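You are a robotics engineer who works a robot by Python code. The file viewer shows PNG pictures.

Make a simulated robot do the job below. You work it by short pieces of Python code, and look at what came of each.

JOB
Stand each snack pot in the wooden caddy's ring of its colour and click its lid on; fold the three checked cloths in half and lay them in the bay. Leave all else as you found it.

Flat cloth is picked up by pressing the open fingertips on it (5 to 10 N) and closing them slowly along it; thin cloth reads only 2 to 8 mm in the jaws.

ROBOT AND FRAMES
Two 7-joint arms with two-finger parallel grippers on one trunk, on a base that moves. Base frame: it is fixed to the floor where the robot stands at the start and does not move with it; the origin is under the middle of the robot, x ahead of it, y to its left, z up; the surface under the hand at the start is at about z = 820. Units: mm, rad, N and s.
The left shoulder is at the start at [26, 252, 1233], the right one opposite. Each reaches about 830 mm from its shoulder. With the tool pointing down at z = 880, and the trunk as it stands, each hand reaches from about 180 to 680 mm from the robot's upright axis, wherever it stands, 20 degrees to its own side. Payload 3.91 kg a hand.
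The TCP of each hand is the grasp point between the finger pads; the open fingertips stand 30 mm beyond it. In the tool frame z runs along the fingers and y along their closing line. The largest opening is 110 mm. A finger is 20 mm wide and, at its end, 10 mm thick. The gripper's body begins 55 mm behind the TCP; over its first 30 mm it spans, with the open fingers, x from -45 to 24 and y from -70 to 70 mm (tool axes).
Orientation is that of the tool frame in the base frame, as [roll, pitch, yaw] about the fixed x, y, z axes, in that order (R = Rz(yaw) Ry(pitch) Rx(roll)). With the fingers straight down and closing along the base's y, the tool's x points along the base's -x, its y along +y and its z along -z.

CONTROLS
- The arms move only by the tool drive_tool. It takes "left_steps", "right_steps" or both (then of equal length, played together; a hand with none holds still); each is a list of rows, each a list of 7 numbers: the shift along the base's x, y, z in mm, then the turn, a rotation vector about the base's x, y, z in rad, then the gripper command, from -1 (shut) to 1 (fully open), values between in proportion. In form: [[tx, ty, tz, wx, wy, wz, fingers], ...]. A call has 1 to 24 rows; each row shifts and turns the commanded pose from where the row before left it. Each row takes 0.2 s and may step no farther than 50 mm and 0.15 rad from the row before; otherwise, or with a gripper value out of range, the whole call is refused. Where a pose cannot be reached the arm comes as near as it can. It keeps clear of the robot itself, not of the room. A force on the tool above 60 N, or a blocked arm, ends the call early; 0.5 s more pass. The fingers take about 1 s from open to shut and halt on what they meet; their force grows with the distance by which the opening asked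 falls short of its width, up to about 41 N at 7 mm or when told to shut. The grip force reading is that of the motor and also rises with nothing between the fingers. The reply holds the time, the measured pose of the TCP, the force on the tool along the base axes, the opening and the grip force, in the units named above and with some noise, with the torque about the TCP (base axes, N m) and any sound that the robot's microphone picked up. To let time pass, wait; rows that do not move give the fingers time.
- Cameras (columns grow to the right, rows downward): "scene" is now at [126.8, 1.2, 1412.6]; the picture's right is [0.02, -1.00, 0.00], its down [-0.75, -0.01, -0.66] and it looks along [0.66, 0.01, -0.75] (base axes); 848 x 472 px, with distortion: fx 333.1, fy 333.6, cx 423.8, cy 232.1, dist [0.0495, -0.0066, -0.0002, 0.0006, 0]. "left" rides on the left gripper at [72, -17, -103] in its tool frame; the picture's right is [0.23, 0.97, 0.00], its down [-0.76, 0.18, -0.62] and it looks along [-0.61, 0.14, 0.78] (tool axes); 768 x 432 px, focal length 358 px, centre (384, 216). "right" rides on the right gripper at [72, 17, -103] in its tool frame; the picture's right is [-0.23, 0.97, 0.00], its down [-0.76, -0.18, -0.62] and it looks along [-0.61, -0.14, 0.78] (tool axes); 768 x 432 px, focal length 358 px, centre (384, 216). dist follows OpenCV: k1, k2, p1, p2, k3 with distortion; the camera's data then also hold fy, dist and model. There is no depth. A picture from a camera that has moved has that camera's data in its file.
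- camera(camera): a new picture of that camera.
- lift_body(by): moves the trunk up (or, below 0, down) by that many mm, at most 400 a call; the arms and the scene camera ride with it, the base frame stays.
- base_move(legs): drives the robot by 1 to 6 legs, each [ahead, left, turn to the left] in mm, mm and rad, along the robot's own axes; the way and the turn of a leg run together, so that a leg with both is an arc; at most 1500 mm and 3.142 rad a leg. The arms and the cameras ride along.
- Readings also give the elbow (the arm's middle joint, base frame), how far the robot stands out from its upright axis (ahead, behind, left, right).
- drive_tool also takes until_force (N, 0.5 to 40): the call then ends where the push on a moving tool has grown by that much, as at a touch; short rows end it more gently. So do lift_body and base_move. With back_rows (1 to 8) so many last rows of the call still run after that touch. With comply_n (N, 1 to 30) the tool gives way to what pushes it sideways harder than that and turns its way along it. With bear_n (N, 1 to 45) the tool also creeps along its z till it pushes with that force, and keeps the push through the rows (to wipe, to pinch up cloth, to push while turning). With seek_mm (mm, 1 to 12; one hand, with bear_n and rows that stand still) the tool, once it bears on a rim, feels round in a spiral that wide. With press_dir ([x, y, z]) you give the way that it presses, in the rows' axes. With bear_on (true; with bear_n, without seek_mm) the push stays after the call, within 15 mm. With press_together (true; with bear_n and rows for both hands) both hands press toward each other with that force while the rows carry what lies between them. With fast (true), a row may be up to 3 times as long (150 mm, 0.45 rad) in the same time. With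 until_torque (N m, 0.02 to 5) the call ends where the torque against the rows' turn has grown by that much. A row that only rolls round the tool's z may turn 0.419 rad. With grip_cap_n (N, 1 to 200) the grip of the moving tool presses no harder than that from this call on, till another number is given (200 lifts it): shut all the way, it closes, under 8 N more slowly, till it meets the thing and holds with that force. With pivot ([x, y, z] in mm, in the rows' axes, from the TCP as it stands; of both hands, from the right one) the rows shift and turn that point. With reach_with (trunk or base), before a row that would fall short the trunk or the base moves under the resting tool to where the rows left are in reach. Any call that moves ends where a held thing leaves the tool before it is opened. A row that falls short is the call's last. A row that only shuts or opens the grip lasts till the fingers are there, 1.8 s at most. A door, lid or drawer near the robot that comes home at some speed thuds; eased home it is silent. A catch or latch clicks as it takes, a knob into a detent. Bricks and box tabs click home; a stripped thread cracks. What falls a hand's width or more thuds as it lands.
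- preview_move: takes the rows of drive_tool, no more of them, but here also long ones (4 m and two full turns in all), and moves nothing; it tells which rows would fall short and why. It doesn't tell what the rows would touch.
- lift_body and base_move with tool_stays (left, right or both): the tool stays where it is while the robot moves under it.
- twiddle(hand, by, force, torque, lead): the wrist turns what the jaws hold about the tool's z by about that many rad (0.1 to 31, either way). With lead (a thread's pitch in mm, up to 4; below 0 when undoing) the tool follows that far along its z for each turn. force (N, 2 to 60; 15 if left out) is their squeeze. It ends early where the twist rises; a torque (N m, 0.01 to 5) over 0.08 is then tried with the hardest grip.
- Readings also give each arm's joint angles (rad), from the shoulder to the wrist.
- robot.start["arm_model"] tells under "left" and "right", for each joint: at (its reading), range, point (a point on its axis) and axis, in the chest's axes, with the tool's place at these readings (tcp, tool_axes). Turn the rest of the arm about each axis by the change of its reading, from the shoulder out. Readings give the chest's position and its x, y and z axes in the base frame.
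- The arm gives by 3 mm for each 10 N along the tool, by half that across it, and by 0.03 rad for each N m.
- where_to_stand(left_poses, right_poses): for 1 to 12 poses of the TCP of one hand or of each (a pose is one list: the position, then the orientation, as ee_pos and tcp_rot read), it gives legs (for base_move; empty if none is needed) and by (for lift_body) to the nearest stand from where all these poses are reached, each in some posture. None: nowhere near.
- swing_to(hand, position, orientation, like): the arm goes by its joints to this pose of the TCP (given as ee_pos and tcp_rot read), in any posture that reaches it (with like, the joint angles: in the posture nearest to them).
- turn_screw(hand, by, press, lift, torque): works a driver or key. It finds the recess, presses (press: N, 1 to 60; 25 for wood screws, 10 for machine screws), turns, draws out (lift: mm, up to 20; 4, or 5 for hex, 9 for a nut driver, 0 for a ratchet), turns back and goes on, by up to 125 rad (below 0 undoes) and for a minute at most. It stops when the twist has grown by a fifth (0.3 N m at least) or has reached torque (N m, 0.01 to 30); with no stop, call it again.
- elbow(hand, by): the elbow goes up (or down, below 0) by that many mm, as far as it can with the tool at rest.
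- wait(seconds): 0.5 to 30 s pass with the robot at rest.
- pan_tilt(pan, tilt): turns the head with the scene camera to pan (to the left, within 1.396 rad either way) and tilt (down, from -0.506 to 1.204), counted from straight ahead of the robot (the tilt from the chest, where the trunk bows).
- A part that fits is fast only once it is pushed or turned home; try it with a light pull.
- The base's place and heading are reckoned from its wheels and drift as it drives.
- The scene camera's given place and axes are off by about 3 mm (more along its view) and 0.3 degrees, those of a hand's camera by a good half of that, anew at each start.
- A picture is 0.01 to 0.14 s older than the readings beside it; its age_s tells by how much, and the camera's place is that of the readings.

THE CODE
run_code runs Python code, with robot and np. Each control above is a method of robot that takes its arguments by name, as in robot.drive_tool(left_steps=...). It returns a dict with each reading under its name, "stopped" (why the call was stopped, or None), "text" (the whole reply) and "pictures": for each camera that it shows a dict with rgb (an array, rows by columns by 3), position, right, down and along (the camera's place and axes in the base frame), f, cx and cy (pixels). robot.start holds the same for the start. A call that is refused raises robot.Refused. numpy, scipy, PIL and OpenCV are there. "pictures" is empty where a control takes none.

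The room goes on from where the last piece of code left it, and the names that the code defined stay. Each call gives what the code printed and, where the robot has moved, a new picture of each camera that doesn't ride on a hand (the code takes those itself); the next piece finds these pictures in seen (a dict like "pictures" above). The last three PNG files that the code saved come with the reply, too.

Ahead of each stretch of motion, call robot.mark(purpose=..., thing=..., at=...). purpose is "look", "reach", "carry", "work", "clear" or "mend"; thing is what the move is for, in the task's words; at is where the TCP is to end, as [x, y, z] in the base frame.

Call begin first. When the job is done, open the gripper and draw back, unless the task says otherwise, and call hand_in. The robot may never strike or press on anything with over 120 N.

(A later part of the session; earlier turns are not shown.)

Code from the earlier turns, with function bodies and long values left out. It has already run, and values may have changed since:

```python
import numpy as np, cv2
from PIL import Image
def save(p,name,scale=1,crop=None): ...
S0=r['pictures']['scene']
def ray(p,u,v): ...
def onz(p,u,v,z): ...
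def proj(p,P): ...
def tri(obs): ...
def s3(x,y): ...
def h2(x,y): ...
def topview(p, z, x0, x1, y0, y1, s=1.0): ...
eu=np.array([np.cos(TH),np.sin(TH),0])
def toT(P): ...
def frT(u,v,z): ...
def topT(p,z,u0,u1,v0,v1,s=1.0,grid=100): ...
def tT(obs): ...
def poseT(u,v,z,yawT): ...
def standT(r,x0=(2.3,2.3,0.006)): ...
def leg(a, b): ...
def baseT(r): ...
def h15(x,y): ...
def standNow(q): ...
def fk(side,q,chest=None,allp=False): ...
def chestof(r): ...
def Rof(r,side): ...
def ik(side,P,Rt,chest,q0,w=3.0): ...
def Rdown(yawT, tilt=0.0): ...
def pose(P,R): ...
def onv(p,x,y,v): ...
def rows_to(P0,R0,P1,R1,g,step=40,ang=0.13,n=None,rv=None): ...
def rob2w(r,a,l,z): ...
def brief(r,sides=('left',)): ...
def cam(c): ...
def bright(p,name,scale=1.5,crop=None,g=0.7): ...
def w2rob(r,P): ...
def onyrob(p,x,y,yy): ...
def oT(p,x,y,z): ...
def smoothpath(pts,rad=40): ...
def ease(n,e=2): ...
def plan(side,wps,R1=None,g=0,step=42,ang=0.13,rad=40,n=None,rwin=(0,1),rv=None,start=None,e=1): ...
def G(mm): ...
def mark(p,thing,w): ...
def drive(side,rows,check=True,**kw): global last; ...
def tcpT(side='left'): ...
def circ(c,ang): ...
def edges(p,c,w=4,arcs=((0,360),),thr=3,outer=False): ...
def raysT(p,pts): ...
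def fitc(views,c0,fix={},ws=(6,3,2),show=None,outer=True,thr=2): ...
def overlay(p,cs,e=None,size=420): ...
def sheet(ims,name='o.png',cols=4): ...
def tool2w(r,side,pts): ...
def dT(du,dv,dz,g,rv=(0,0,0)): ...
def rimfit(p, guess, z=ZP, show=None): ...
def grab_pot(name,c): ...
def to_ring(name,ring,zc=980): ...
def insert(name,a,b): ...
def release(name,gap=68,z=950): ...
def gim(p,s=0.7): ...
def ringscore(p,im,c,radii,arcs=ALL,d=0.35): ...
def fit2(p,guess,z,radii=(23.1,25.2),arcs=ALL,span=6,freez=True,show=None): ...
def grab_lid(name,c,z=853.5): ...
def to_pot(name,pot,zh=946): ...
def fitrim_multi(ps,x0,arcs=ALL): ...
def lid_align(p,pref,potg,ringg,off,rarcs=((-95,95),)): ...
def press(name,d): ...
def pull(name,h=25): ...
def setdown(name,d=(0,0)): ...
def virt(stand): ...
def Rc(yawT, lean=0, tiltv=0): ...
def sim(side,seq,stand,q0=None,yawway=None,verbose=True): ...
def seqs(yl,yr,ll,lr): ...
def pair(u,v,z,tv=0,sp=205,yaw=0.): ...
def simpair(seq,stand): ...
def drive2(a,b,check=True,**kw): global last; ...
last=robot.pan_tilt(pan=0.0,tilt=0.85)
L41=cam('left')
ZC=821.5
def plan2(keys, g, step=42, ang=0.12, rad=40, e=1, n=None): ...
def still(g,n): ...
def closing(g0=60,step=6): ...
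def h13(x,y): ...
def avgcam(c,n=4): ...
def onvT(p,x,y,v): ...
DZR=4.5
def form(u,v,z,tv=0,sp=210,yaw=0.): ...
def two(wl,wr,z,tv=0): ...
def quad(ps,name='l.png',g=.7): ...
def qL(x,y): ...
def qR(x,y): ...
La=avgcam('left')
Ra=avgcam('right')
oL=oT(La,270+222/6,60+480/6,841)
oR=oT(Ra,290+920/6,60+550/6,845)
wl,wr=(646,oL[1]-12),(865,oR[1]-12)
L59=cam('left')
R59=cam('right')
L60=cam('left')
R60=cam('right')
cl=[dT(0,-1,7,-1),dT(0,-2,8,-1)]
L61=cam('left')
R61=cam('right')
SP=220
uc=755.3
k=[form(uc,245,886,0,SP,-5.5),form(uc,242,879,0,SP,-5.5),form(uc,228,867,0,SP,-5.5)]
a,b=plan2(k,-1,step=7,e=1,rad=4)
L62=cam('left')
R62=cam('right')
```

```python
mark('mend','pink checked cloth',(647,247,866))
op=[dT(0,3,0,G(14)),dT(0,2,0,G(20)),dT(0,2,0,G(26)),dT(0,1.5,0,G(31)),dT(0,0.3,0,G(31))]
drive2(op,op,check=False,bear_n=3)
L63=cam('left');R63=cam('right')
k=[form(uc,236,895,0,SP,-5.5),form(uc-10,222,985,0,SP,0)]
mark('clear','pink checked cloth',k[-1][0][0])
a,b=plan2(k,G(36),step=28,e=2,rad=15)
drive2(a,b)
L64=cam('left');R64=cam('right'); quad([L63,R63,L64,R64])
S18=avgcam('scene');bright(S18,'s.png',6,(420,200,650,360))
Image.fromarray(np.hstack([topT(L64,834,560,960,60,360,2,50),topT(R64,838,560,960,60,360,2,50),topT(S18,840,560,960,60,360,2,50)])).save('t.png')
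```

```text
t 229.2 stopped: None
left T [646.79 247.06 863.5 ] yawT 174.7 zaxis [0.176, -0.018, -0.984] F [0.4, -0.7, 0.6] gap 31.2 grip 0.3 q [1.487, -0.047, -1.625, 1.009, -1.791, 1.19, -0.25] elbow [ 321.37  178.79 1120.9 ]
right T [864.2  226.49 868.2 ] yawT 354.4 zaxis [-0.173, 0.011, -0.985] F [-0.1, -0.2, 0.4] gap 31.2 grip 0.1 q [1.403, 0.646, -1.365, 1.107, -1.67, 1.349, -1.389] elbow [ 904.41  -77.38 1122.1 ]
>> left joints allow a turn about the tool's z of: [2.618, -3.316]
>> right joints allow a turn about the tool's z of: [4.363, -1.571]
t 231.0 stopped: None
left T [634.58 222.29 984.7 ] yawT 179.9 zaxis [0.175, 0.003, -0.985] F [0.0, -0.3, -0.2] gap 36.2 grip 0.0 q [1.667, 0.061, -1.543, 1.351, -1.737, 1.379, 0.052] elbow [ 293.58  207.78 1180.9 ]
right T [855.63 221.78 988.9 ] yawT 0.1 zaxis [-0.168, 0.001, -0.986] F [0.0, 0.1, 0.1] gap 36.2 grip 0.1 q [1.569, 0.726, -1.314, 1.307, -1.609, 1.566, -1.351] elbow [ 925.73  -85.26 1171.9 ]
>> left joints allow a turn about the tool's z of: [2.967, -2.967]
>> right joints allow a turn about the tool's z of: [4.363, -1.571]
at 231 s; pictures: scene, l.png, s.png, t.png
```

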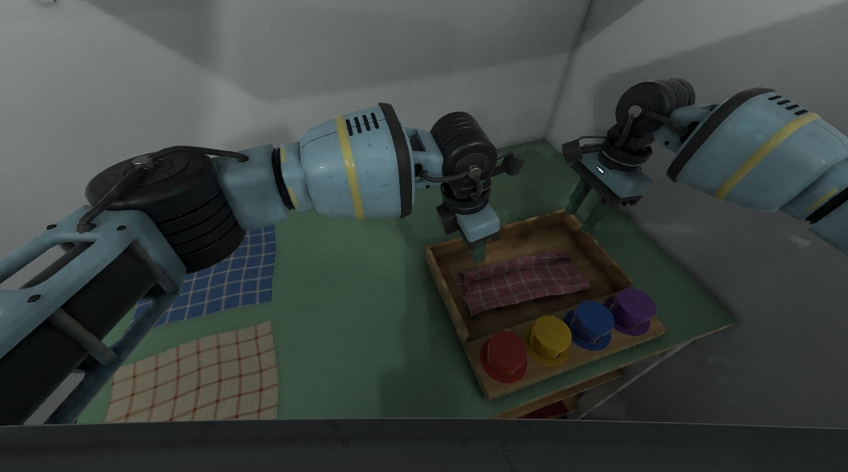

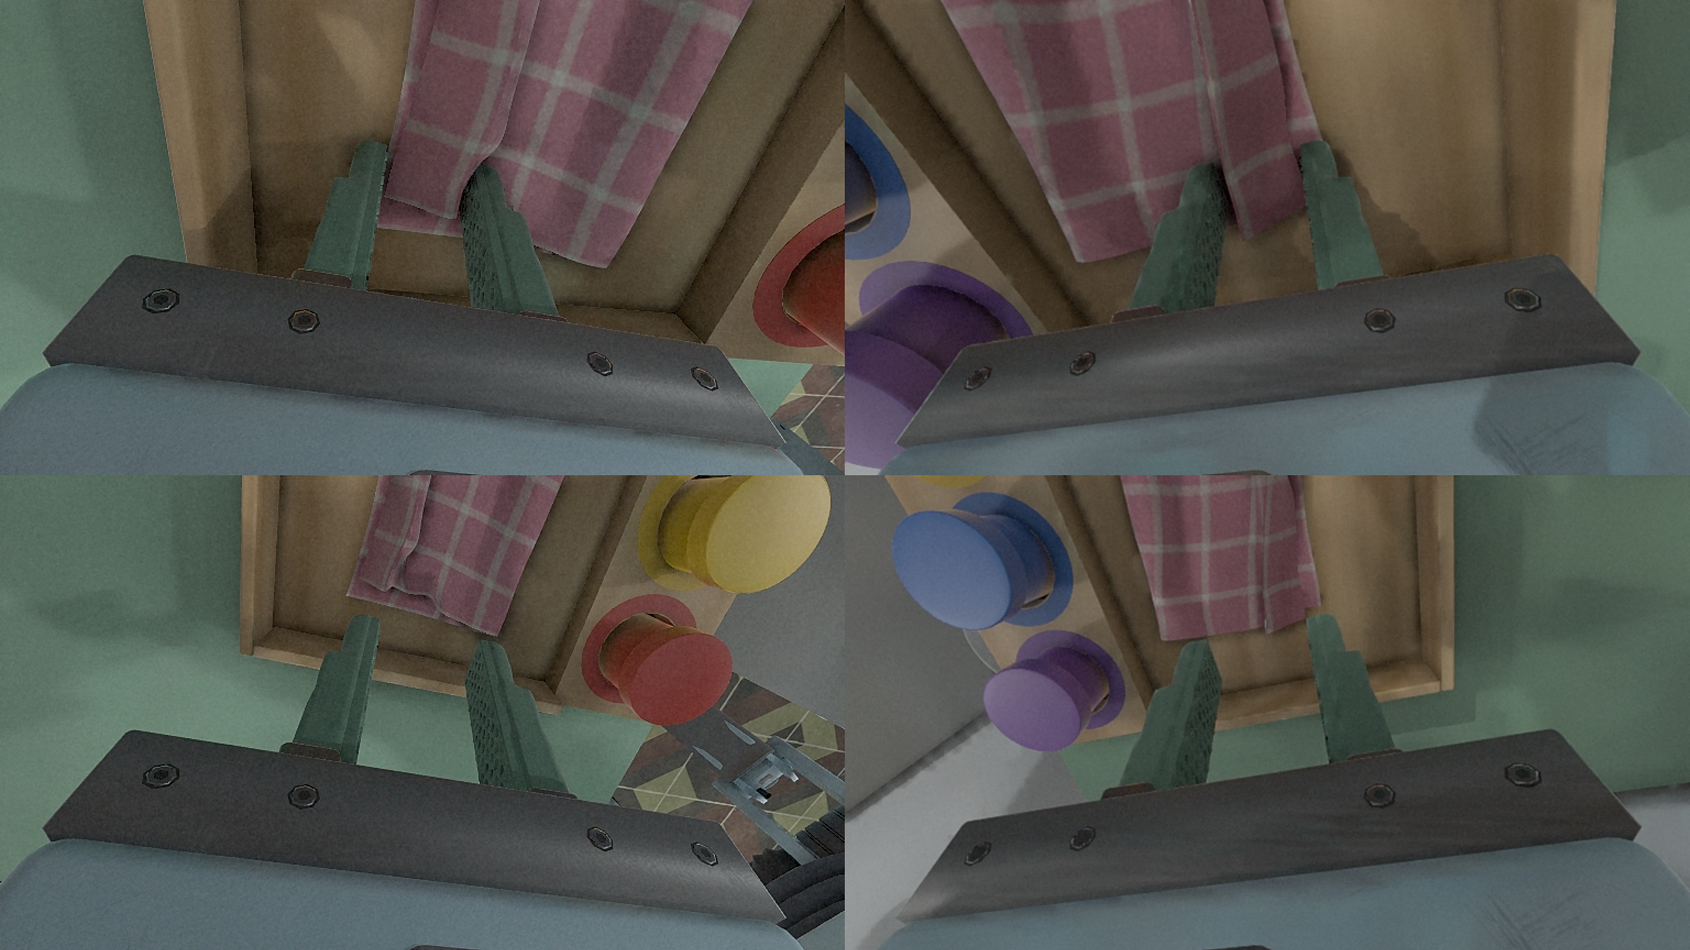

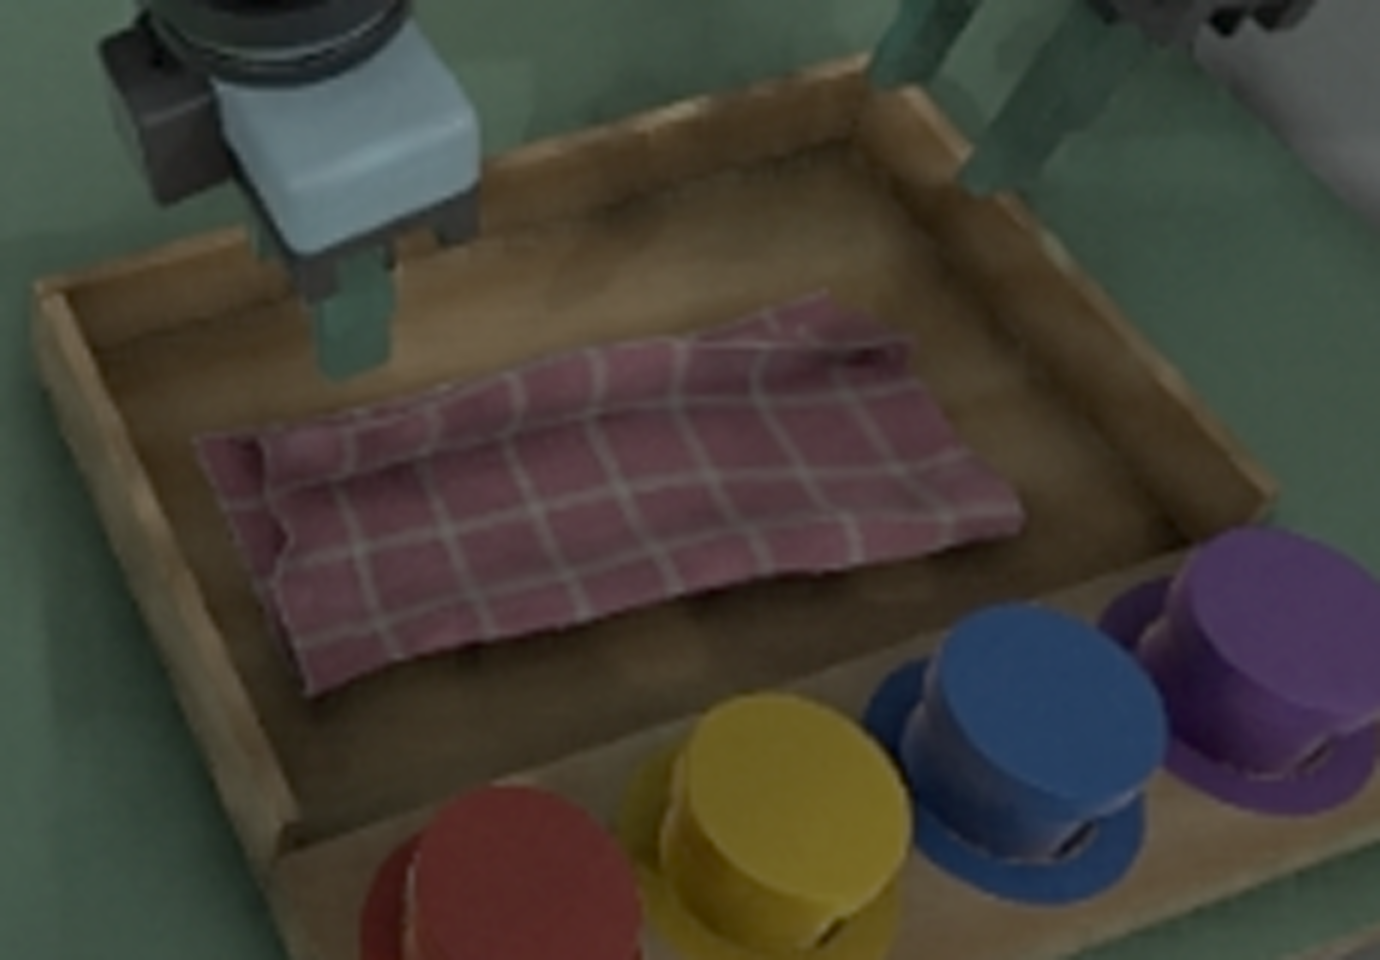

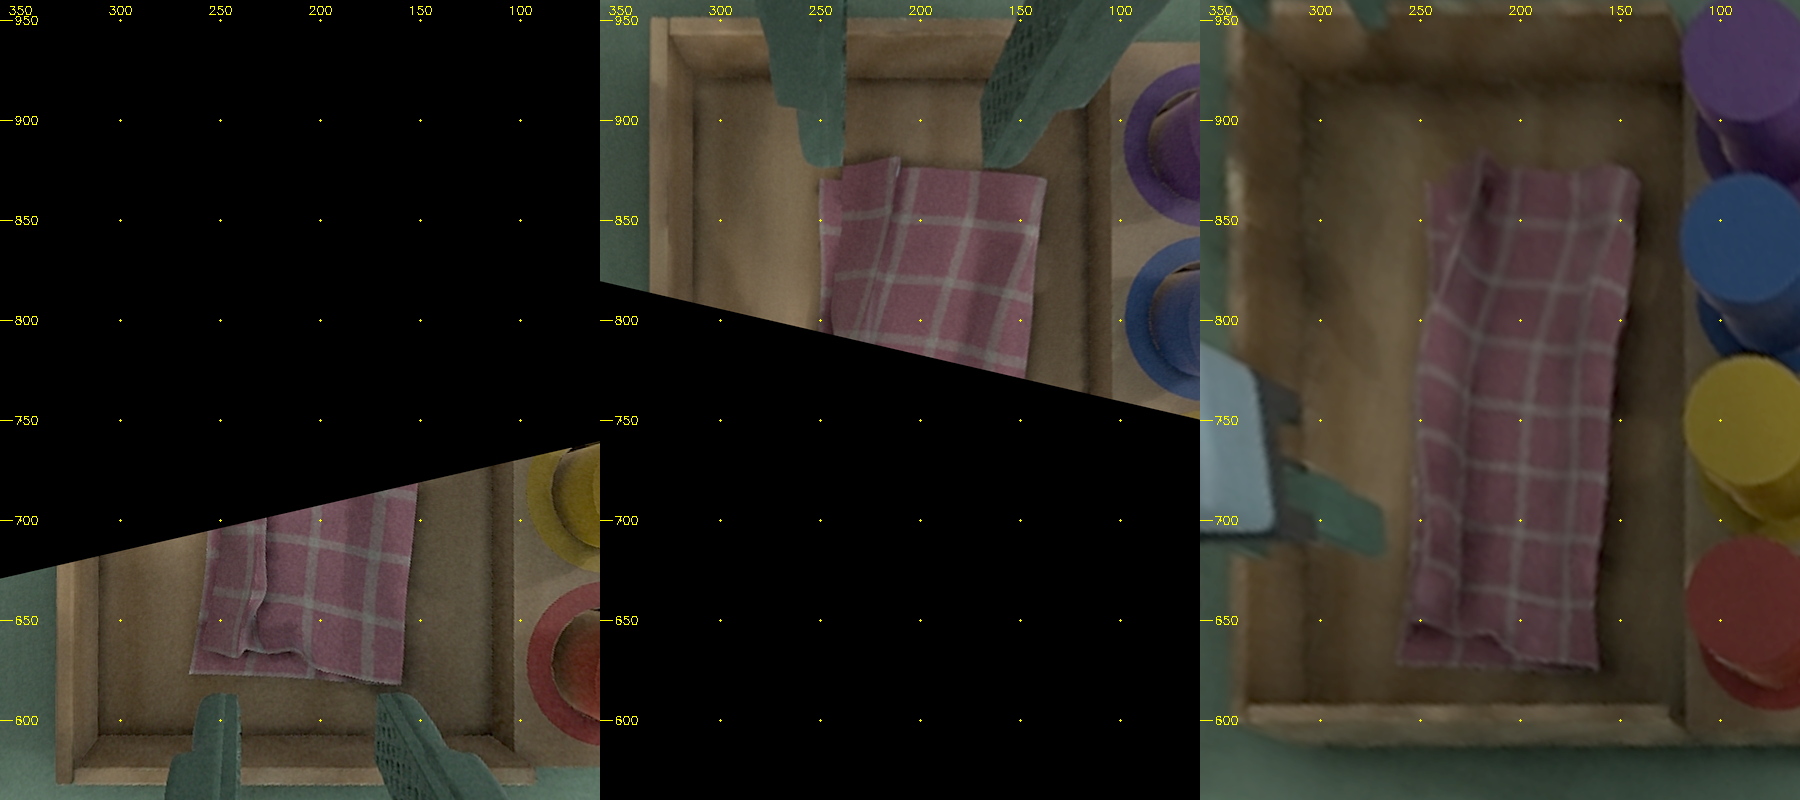

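```python
def onu(p,x,y,u):
    o,d=ray(p,x,y); return toT(o+d*(u-toT(o)[0])/(d@eu))
print('strut',onu(S0,240+340/5,65/5,125),onu(S0,240+435/5,2/5,125))
print('cream',[oT(L41,*h15(*c),ZC) for c in [(339,235),(767,283)]],[oT(S18,*c,ZC) for c in [(113,369),(270,322)]], 'blue',[oT(S18,*c,ZC) for c in [(127,336),(271,303)]],oT(L41,*h15(264,221),ZC))
C2=(380,-205,100)
def simf(seq,stand):
    a=sim('left',[x[0] for x in seq],stand); b=sim('right',[x[1] for x in seq],stand)
    print(robot.preview_move(left_steps=a,right_steps=b)['text'])
simf([form(135,258,960,0,222),form(135,258,852,0,222),form(140,200,1000,0,222),form(250,230,1140,5,222)],C2)
```

```text
strut [ 125.    628.18 1269.51] [ 125.    594.73 1286.62]
cream [array([258.32, 282.29, 821.5 ]), array([259.41,  31.91, 821.5 ])] [array([ 22.64, 282.18, 821.5 ]), array([268.67, 282.33, 821.5 ])] blue [array([ 30.67, 340.12, 821.5 ]), array([271.87, 323.47, 821.5 ])] [261.41 321.79 821.5 ]
l (np.float64(24.0), np.float64(258.0), 960) [1.61, 0.82, -1.51, 1.52, -1.56, 1.39, -1.07] err 0.0 elbow [-136.  -21. 1181.]
l (np.float64(24.0), np.float64(258.0), 852) [1.45, 0.74, -1.56, 1.37, -1.63, 1.2, -1.15] err 0.0 elbow [-118.  -15. 1134.]
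l (np.float64(29.0), np.float64(200.0), 1000) [1.65, 0.97, -1.48, 1.81, -1.53, 1.44, -0.93] err 0.0 elbow [-166.  -63. 1198.]
l (np.float64(139.0), np.float64(230.0), 1140) [1.9, 0.71, -1.38, 1.79, -1.42, 1.6, -0.65] err 0.0 elbow [-114.    9. 1257.]
r (np.float64(246.0), np.float64(258.0), 964.5) [1.52, 0.13, -1.4, 1.42, -1.86, 1.47, -0.14] err 0.0 elbow [ 579.  187. 1137.]
r (np.float64(246.0), np.float64(258.0), 856.5) [1.37, 0.1, -1.49, 1.27, -1.97, 1.3, -0.22] err 0.0 elbow [ 570.  166. 1088.]
r (np.float64(251.0), np.float64(200.0), 1004.5) [1.55, 0.17, -1.38, 1.67, -1.83, 1.56, 0.06] err 0.0 elbow [ 589.  191. 1148.]
r (np.float64(361.0), np.float64(230.0), 1144.5) [1.75, 0.45, -1.18, 1.88, -1.61, 1.76, 0.01] err 0.0 elbow [ 682.  197. 1220.]
every row is in reach
at 231 s; pictures: scene
```

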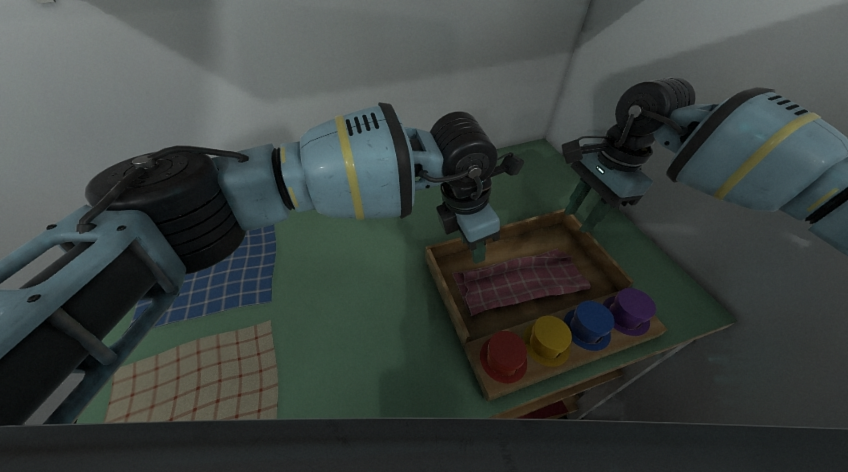

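```python
S=avgcam('scene',4); L=cam('left'); R=cam('right')
bright(S,'s.png',1.8)
quad([L,R],'l.png')
from PIL import Image
Image.fromarray(topT(S,820,-60,1100,-40,660,1.2,50)).save('t.png')
```

```text
at 231 s; pictures: s.png, l.png, t.png
```

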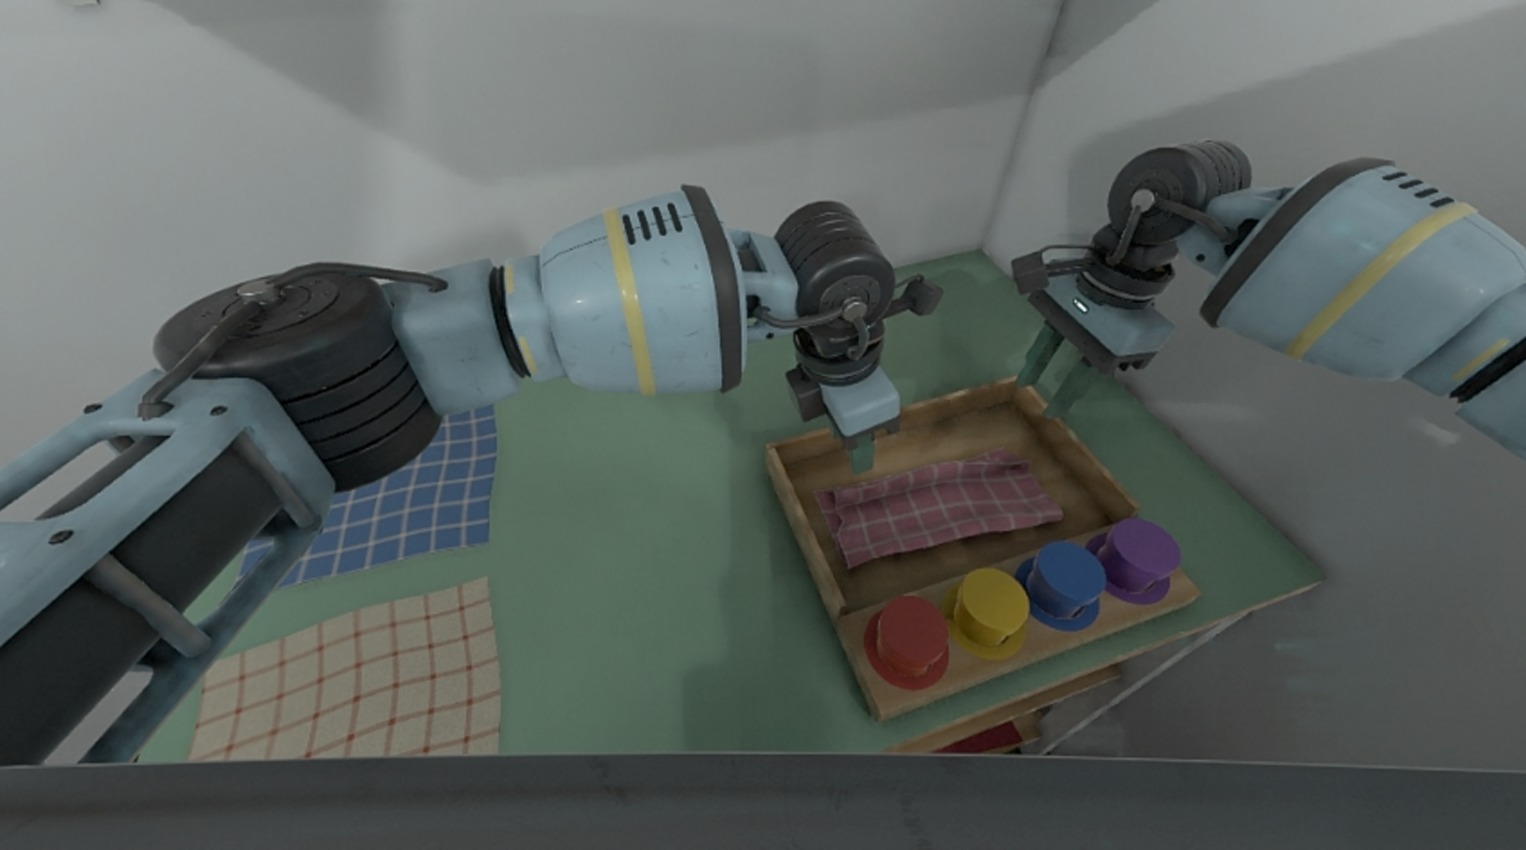

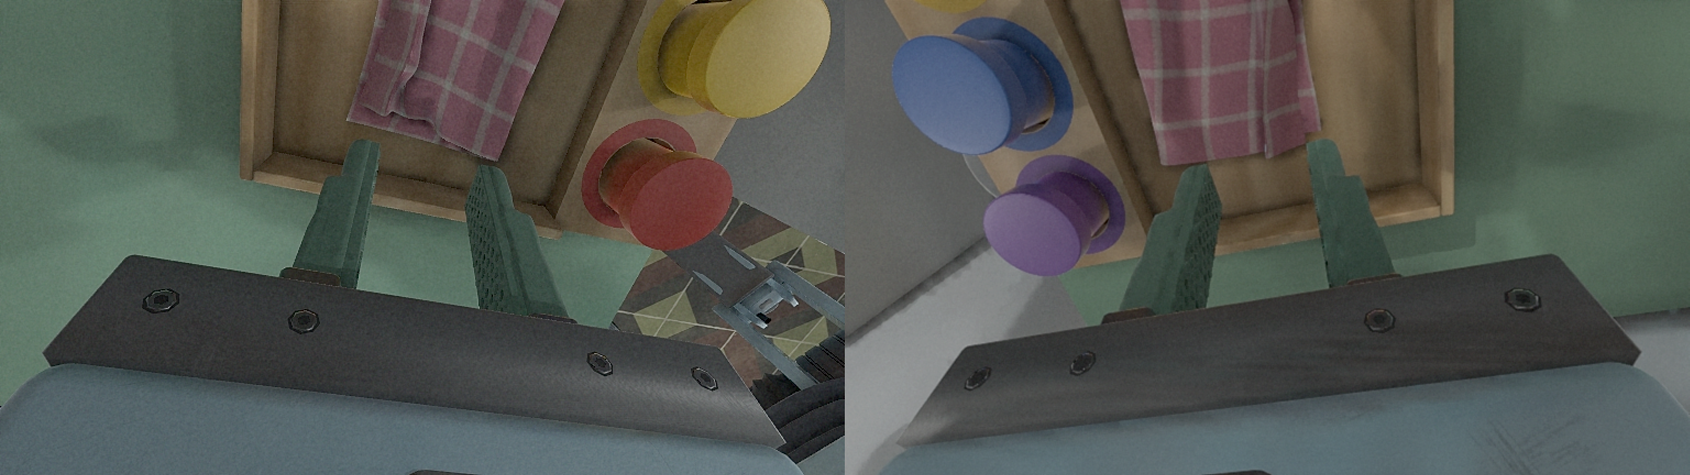

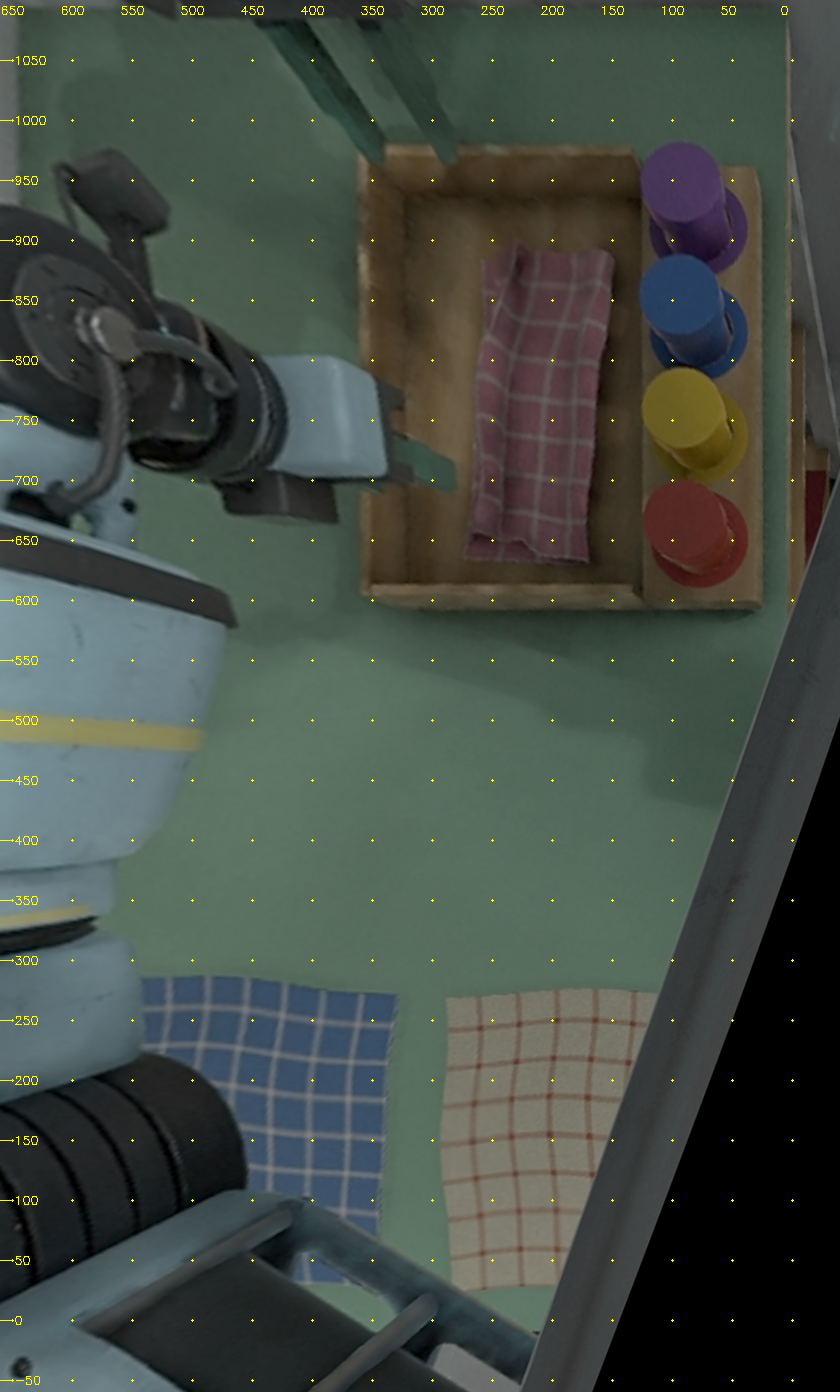

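```python
print(baseT(last), toT(last['left_elbow']), toT(last['right_elbow']))
C2=(380,-205,100)
mark('reach','cream checked cloth',(24,258,960))
last=robot.base_move(legs=[leg(baseT(last),C2)]); brief(last,('left','right')); print(baseT(last))
S=avgcam('scene',4); bright(S,'s.png',1.8)
Image.fromarray(topT(S,820,-60,700,-40,660,1.4,50)).save('t.png')
```

```text
(np.float64(405.3343892010867), np.float64(-210.98057477166458), np.float64(70.45870836563306)) [ 293.58  207.78 1180.9 ] [ 925.73  -85.26 1171.9 ]
t 233.0 stopped: None
left T [373.68 285.07 984.3 ] yawT 208.7 zaxis [0.152, 0.087, -0.985] F [0.1, -0.4, 0.1] gap 36.2 grip 0.0 q [1.667, 0.061, -1.543, 1.349, -1.737, 1.379, 0.051] elbow [  81.51  108.1  1181.3 ]
right T [566.99 391.59 988.7 ] yawT 28.9 zaxis [-0.149, -0.08, -0.986] F [0.2, 0.4, 0.4] gap 36.2 grip 0.1 q [1.569, 0.726, -1.316, 1.307, -1.609, 1.566, -1.351] elbow [ 776.54  156.84 1172.  ]
(np.float64(383.547331745832), np.float64(-203.2913532609116), np.float64(99.56496435827887))
at 233 s; pictures: scene, s.png, t.png
```

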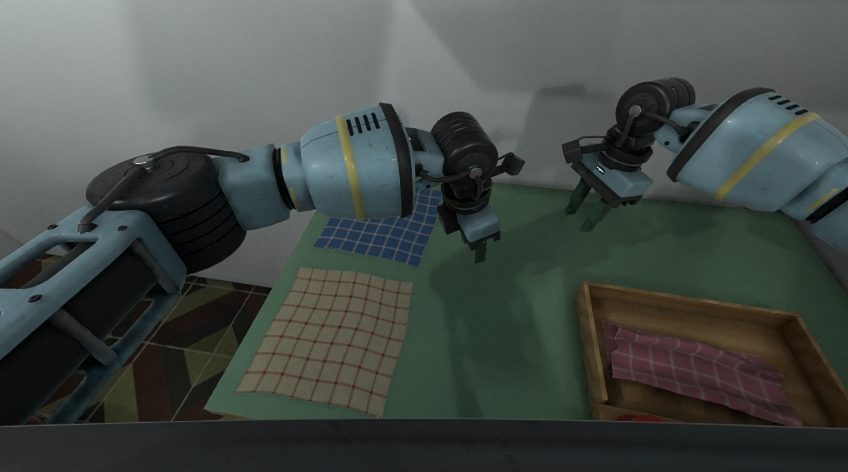

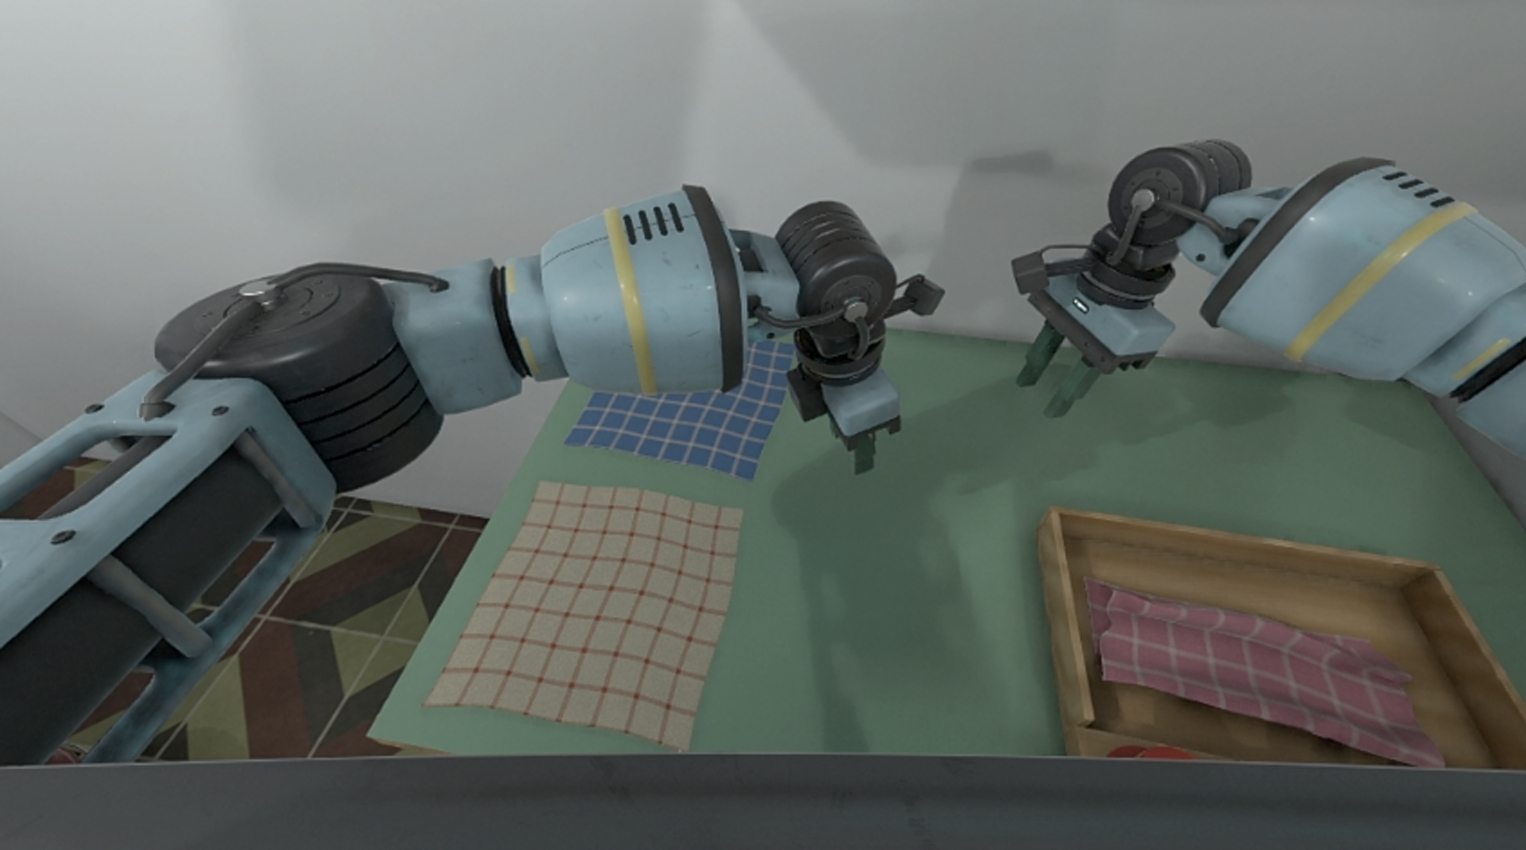

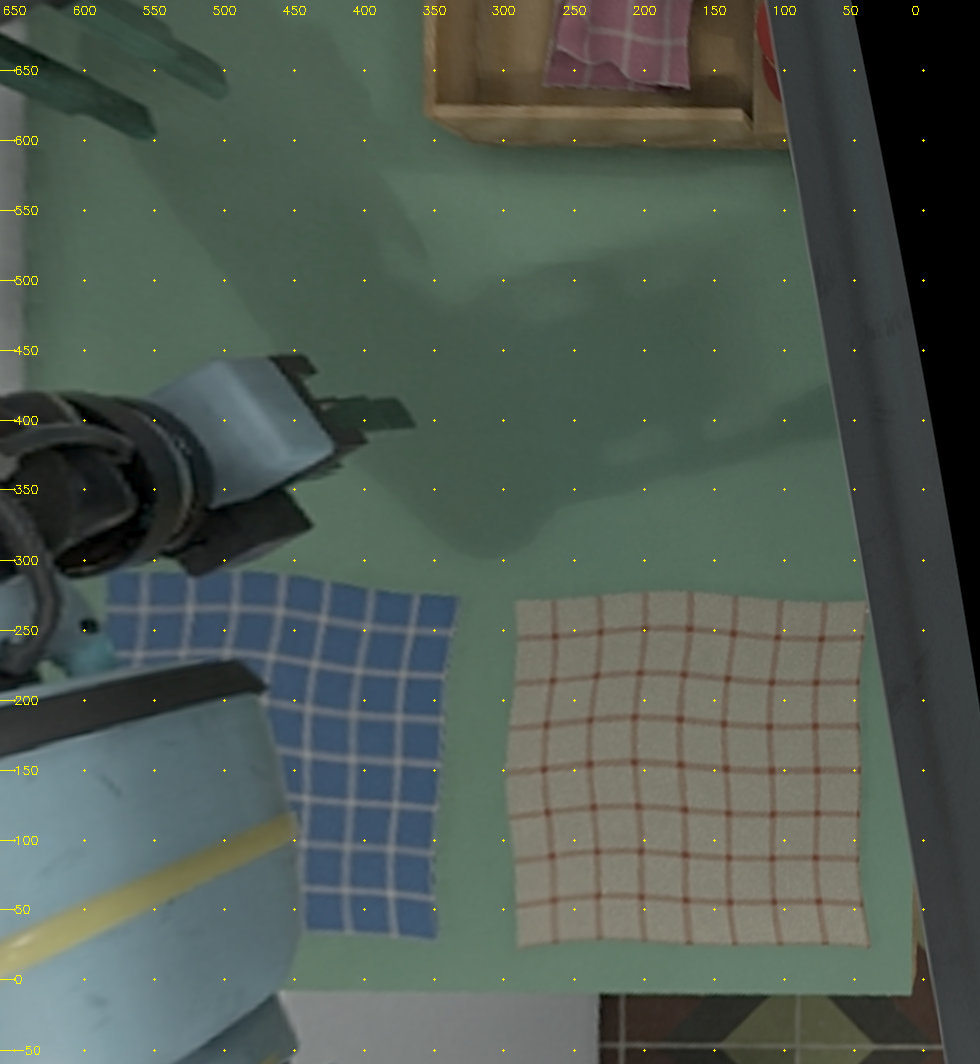

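```python
mark('reach','cream checked cloth',(27,260,852))
a,b=plan2([form(150,262,950,0,222),form(139,260,915,0,222)],G(40),step=46)
print(len(a))
drive2(a,b)
L=avgcam('left',3); R=avgcam('right',3); quad([L,R],'l.png')
Image.fromarray(np.hstack([topT(L,821,-40,320,180,380,2.2,20),topT(R,821+DZR,-40,320,180,380,2.2,20)])).save('t.png')
```

```text
9
t 235.3 stopped: None
left T [ 26.66 259.44 915.2 ] yawT 180.0 zaxis [0.172, -0.004, -0.985] F [0.1, -0.4, 0.1] gap 40.2 grip 0.0 q [1.529, 0.801, -1.513, 1.475, -1.602, 1.319, -1.089] elbow [-129.63  -16.39 1160.2 ]
right T [248.7  259.98 920.  ] yawT 0.1 zaxis [-0.175, 0.001, -0.985] F [0.1, -0.1, 0.1] gap 40.2 grip 0.0 q [1.457, 0.115, -1.44, 1.356, -1.909, 1.403, -0.188] elbow [ 579.5   176.26 1116.1 ]
>> left joints allow a turn about the tool's z of: [1.92, -4.014]
>> right joints allow a turn about the tool's z of: [3.665, -2.793]
at 235 s; pictures: scene, l.png, t.png
```

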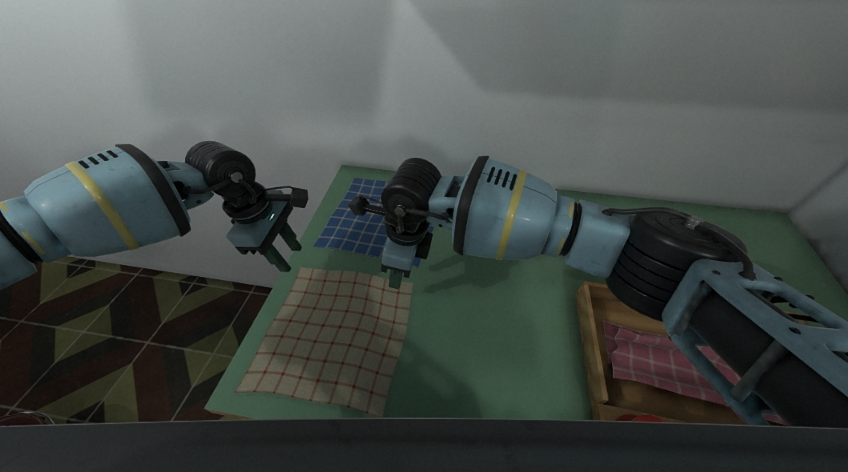

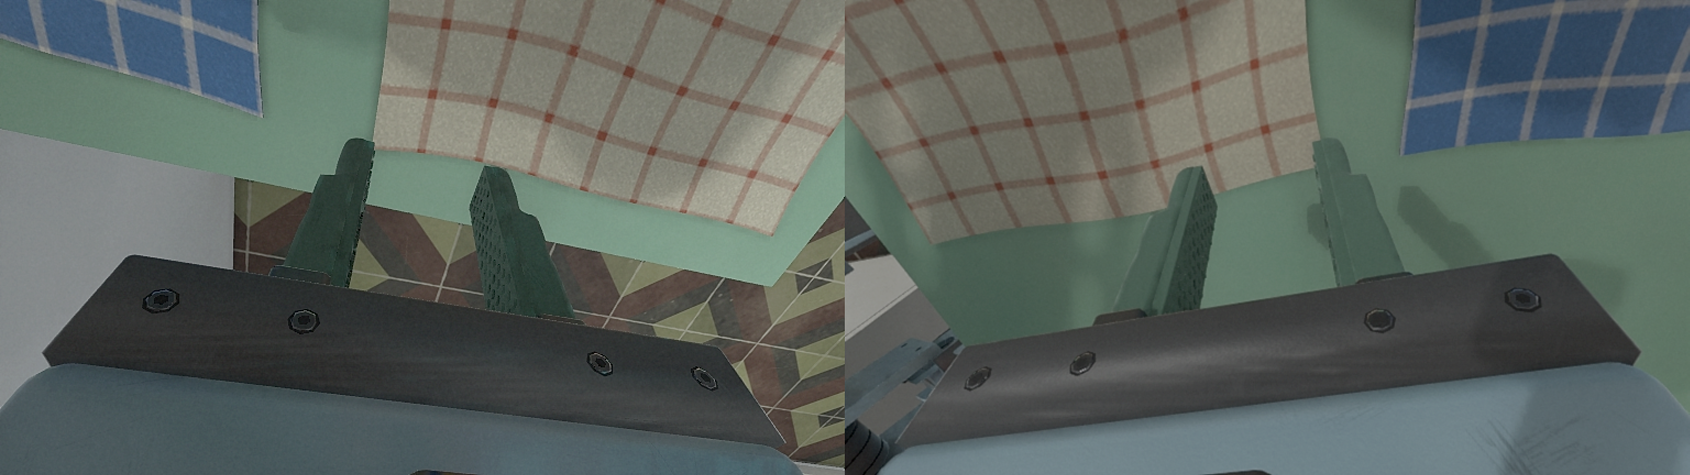

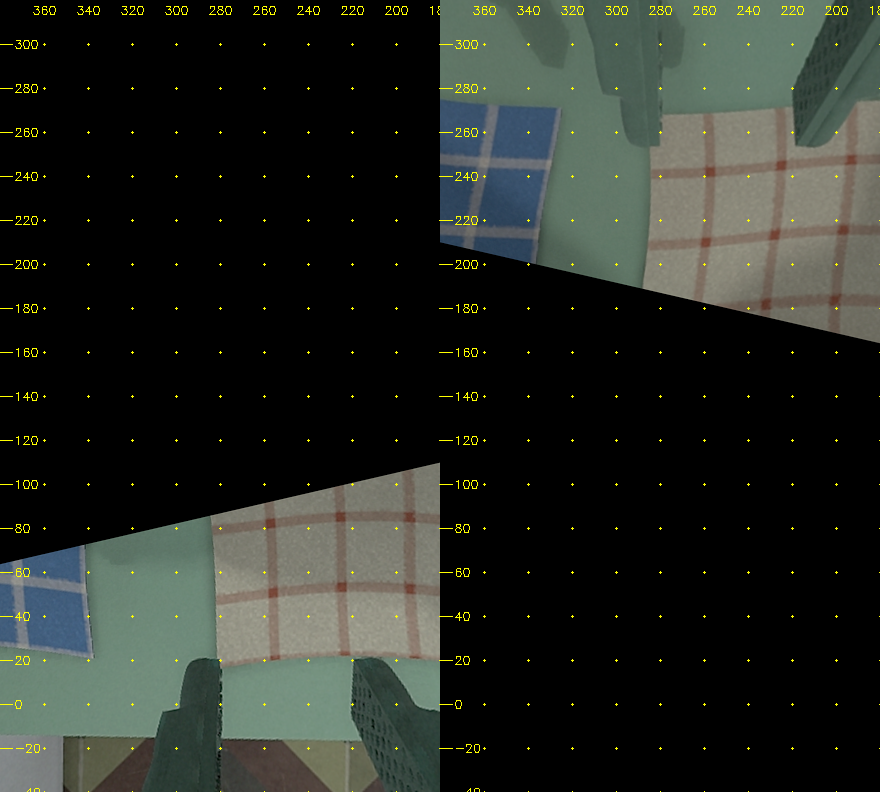

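```python
wl=(31,256); wr=(255,260)
a,b=plan2([two(wl,wr,858.5)],G(40),step=24)
drive2(a,b)
mark('work','cream checked cloth',(31,256,852))
drive2(still(G(40),5),still(G(40),5),check=False,bear_n=7)
rows=[[0,0,0,0,0,0,float(g)] for g in (G(31),G(22),G(13),-1)]
drive2(rows,rows,check=False,bear_n=7)
L=cam('left'); R=cam('right'); quad([L,R],'l.png')
```

```text
t 236.6 stopped: None
left T [ 30.85 256.48 858.1 ] yawT 181.0 zaxis [0.179, 0.009, -0.984] F [0.1, -0.4, 0.4] gap 40.2 grip 0.0 q [1.456, 0.768, -1.566, 1.417, -1.635, 1.196, -1.096] elbow [-120.13  -15.09 1137.9 ]
right T [255.75 260.1  863.2 ] yawT 1.2 zaxis [-0.174, -0.005, -0.985] F [0.1, 0.1, 0.5] gap 40.2 grip 0.0 q [1.382, 0.112, -1.487, 1.286, -1.955, 1.309, -0.255] elbow [ 580.    166.88 1090.9 ]
>> left joints allow a turn about the tool's z of: [1.92, -4.014]
>> right joints allow a turn about the tool's z of: [3.665, -2.793]
t 237.9 stopped: None
left T [ 32.52 256.61 854.  ] yawT 181.0 zaxis [0.174, 0.003, -0.985] F [-2.4, 0.3, 8.0] gap 40.2 grip 0.5 q [1.449, 0.756, -1.567, 1.401, -1.639, 1.196, -1.098] elbow [-118.    -13.16 1135.1 ]
right T [254.71 260.01 857.2 ] yawT 1.1 zaxis [-0.172, -0.004, -0.985] F [2.5, -0.5, 8.3] gap 40.2 grip 0.0 q [1.374, 0.101, -1.492, 1.264, -1.96, 1.3, -0.262] elbow [ 576.65  164.47 1088.9 ]
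>> left joints allow a turn about the tool's z of: [1.92, -4.014]
>> right joints allow a turn about the tool's z of: [3.665, -2.793]
t 244.3 stopped: None
left T [ 33.49 255.27 854.  ] yawT 181.0 zaxis [0.176, 0.005, -0.984] F [-1.2, -3.0, 8.3] gap 2.8 grip 7.4 q [1.447, 0.757, -1.566, 1.408, -1.642, 1.194, -1.093] elbow [-118.78  -13.36 1135.  ]
right T [253.67 259.38 857.2 ] yawT 1.0 zaxis [-0.174, 0.001, -0.985] F [0.3, 0.4, 7.4] gap 8.2 grip 23.9 q [1.374, 0.101, -1.494, 1.267, -1.963, 1.299, -0.255] elbow [ 576.6   164.34 1088.  ]
>> left joints allow a turn about the tool's z of: [1.92, -4.014]
>> right joints allow a turn about the tool's z of: [3.665, -2.793]
at 244 s; pictures: scene, l.png
```

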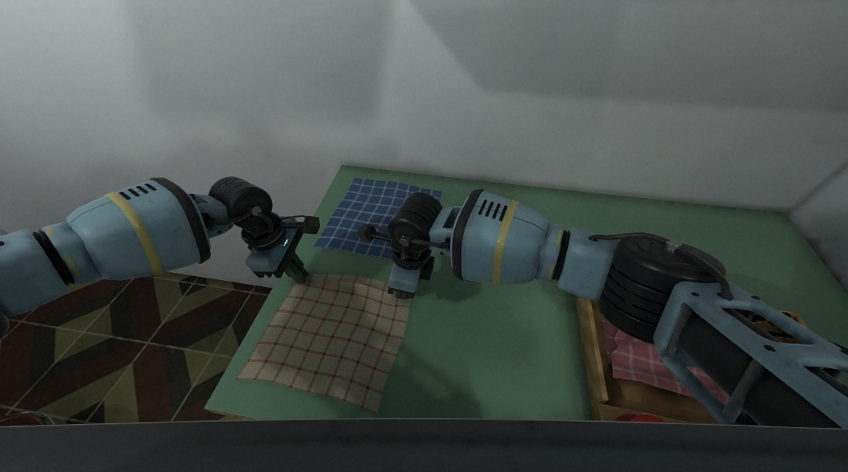

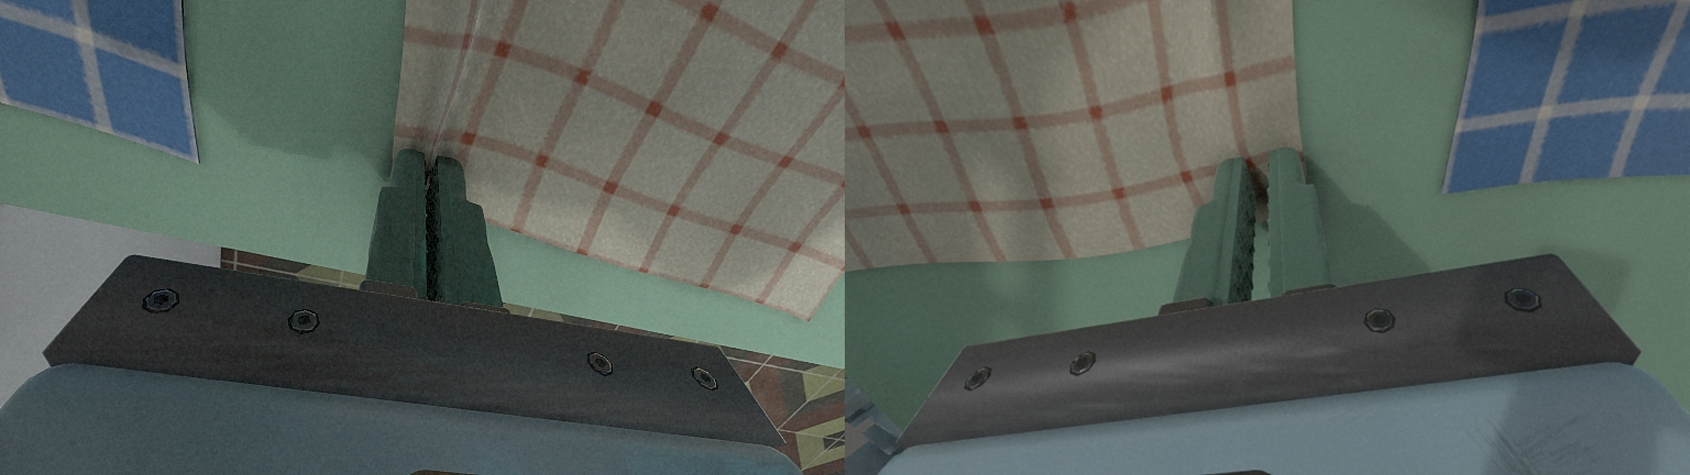

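```python
r=robot.camera(camera='right'); print(r['text'])
R=avgcam('right',4); L=avgcam('left',4)
im=np.hstack([cv2.resize(L['rgb'][80:260,300:480],None,fx=4,fy=4,interpolation=cv2.INTER_CUBIC),cv2.resize(R['rgb'][80:260,290:470],None,fx=4,fy=4,interpolation=cv2.INTER_CUBIC)])
bright(dict(rgb=im),'z.png',1.0,g=.6)
```

```text
taken
at 244 s; pictures: z.png
```

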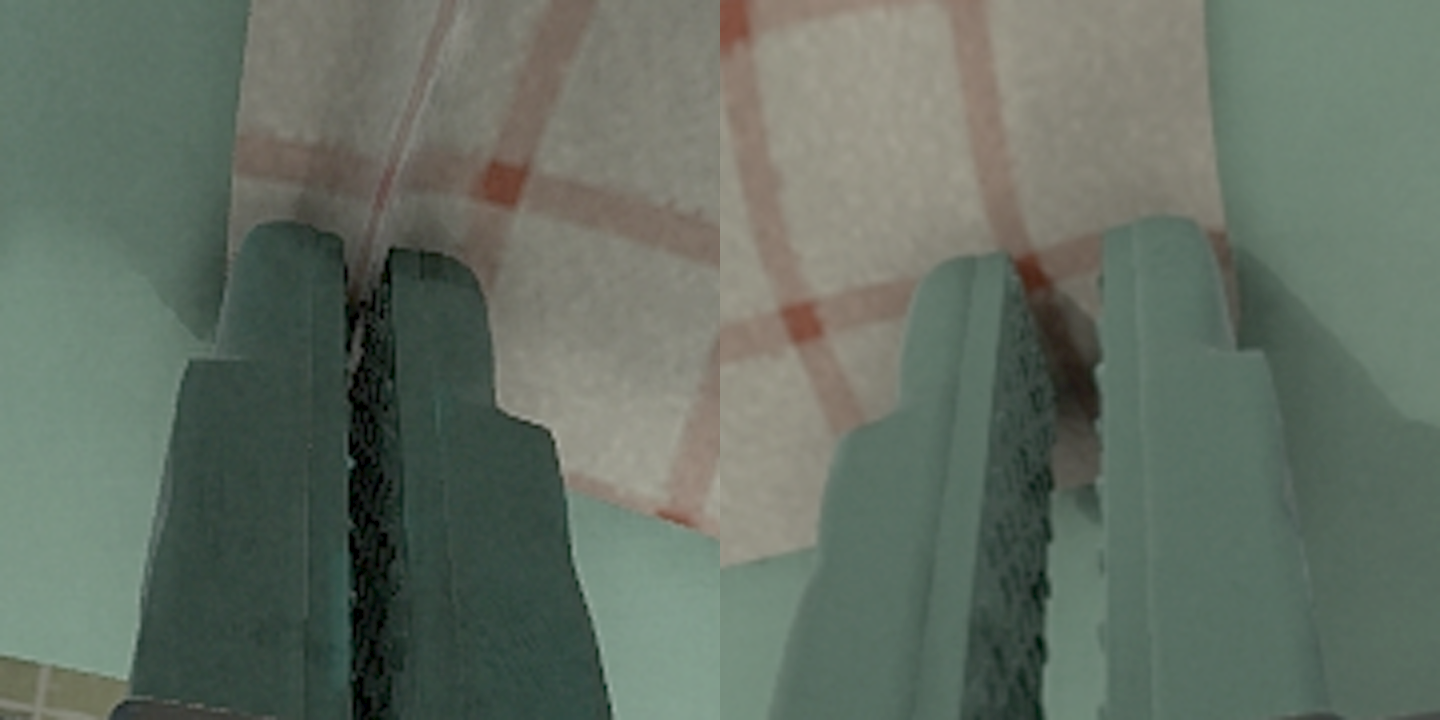

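```python
mark('carry','cream checked cloth',(140,230,1140))
a,b=plan2([form(143.5,254,895,0,220,1)],-1,step=16)
drive2(a,b)
L=cam('left'); R=cam('right'); quad([L,R],'l.png')
```

```text
t 245.9 stopped: None
left T [ 33.11 252.97 892.  ] yawT 181.0 zaxis [0.175, 0.007, -0.985] F [0.4, -0.5, -0.2] gap 2.8 grip 7.1 q [1.499, 0.801, -1.543, 1.492, -1.625, 1.258, -1.052] elbow [-129.32  -19.6  1151.9 ]
right T [253.98 256.7  896.7 ] yawT 1.0 zaxis [-0.172, -0.009, -0.985] F [-0.5, 0.3, -0.1] gap 8.0 grip 23.2 q [1.428, 0.124, -1.463, 1.349, -1.923, 1.37, -0.213] elbow [ 582.91  173.1  1104.9 ]
>> left joints allow a turn about the tool's z of: [1.92, -4.014]
>> right joints allow a turn about the tool's z of: [3.665, -2.793]
at 246 s; pictures: scene, l.png
```

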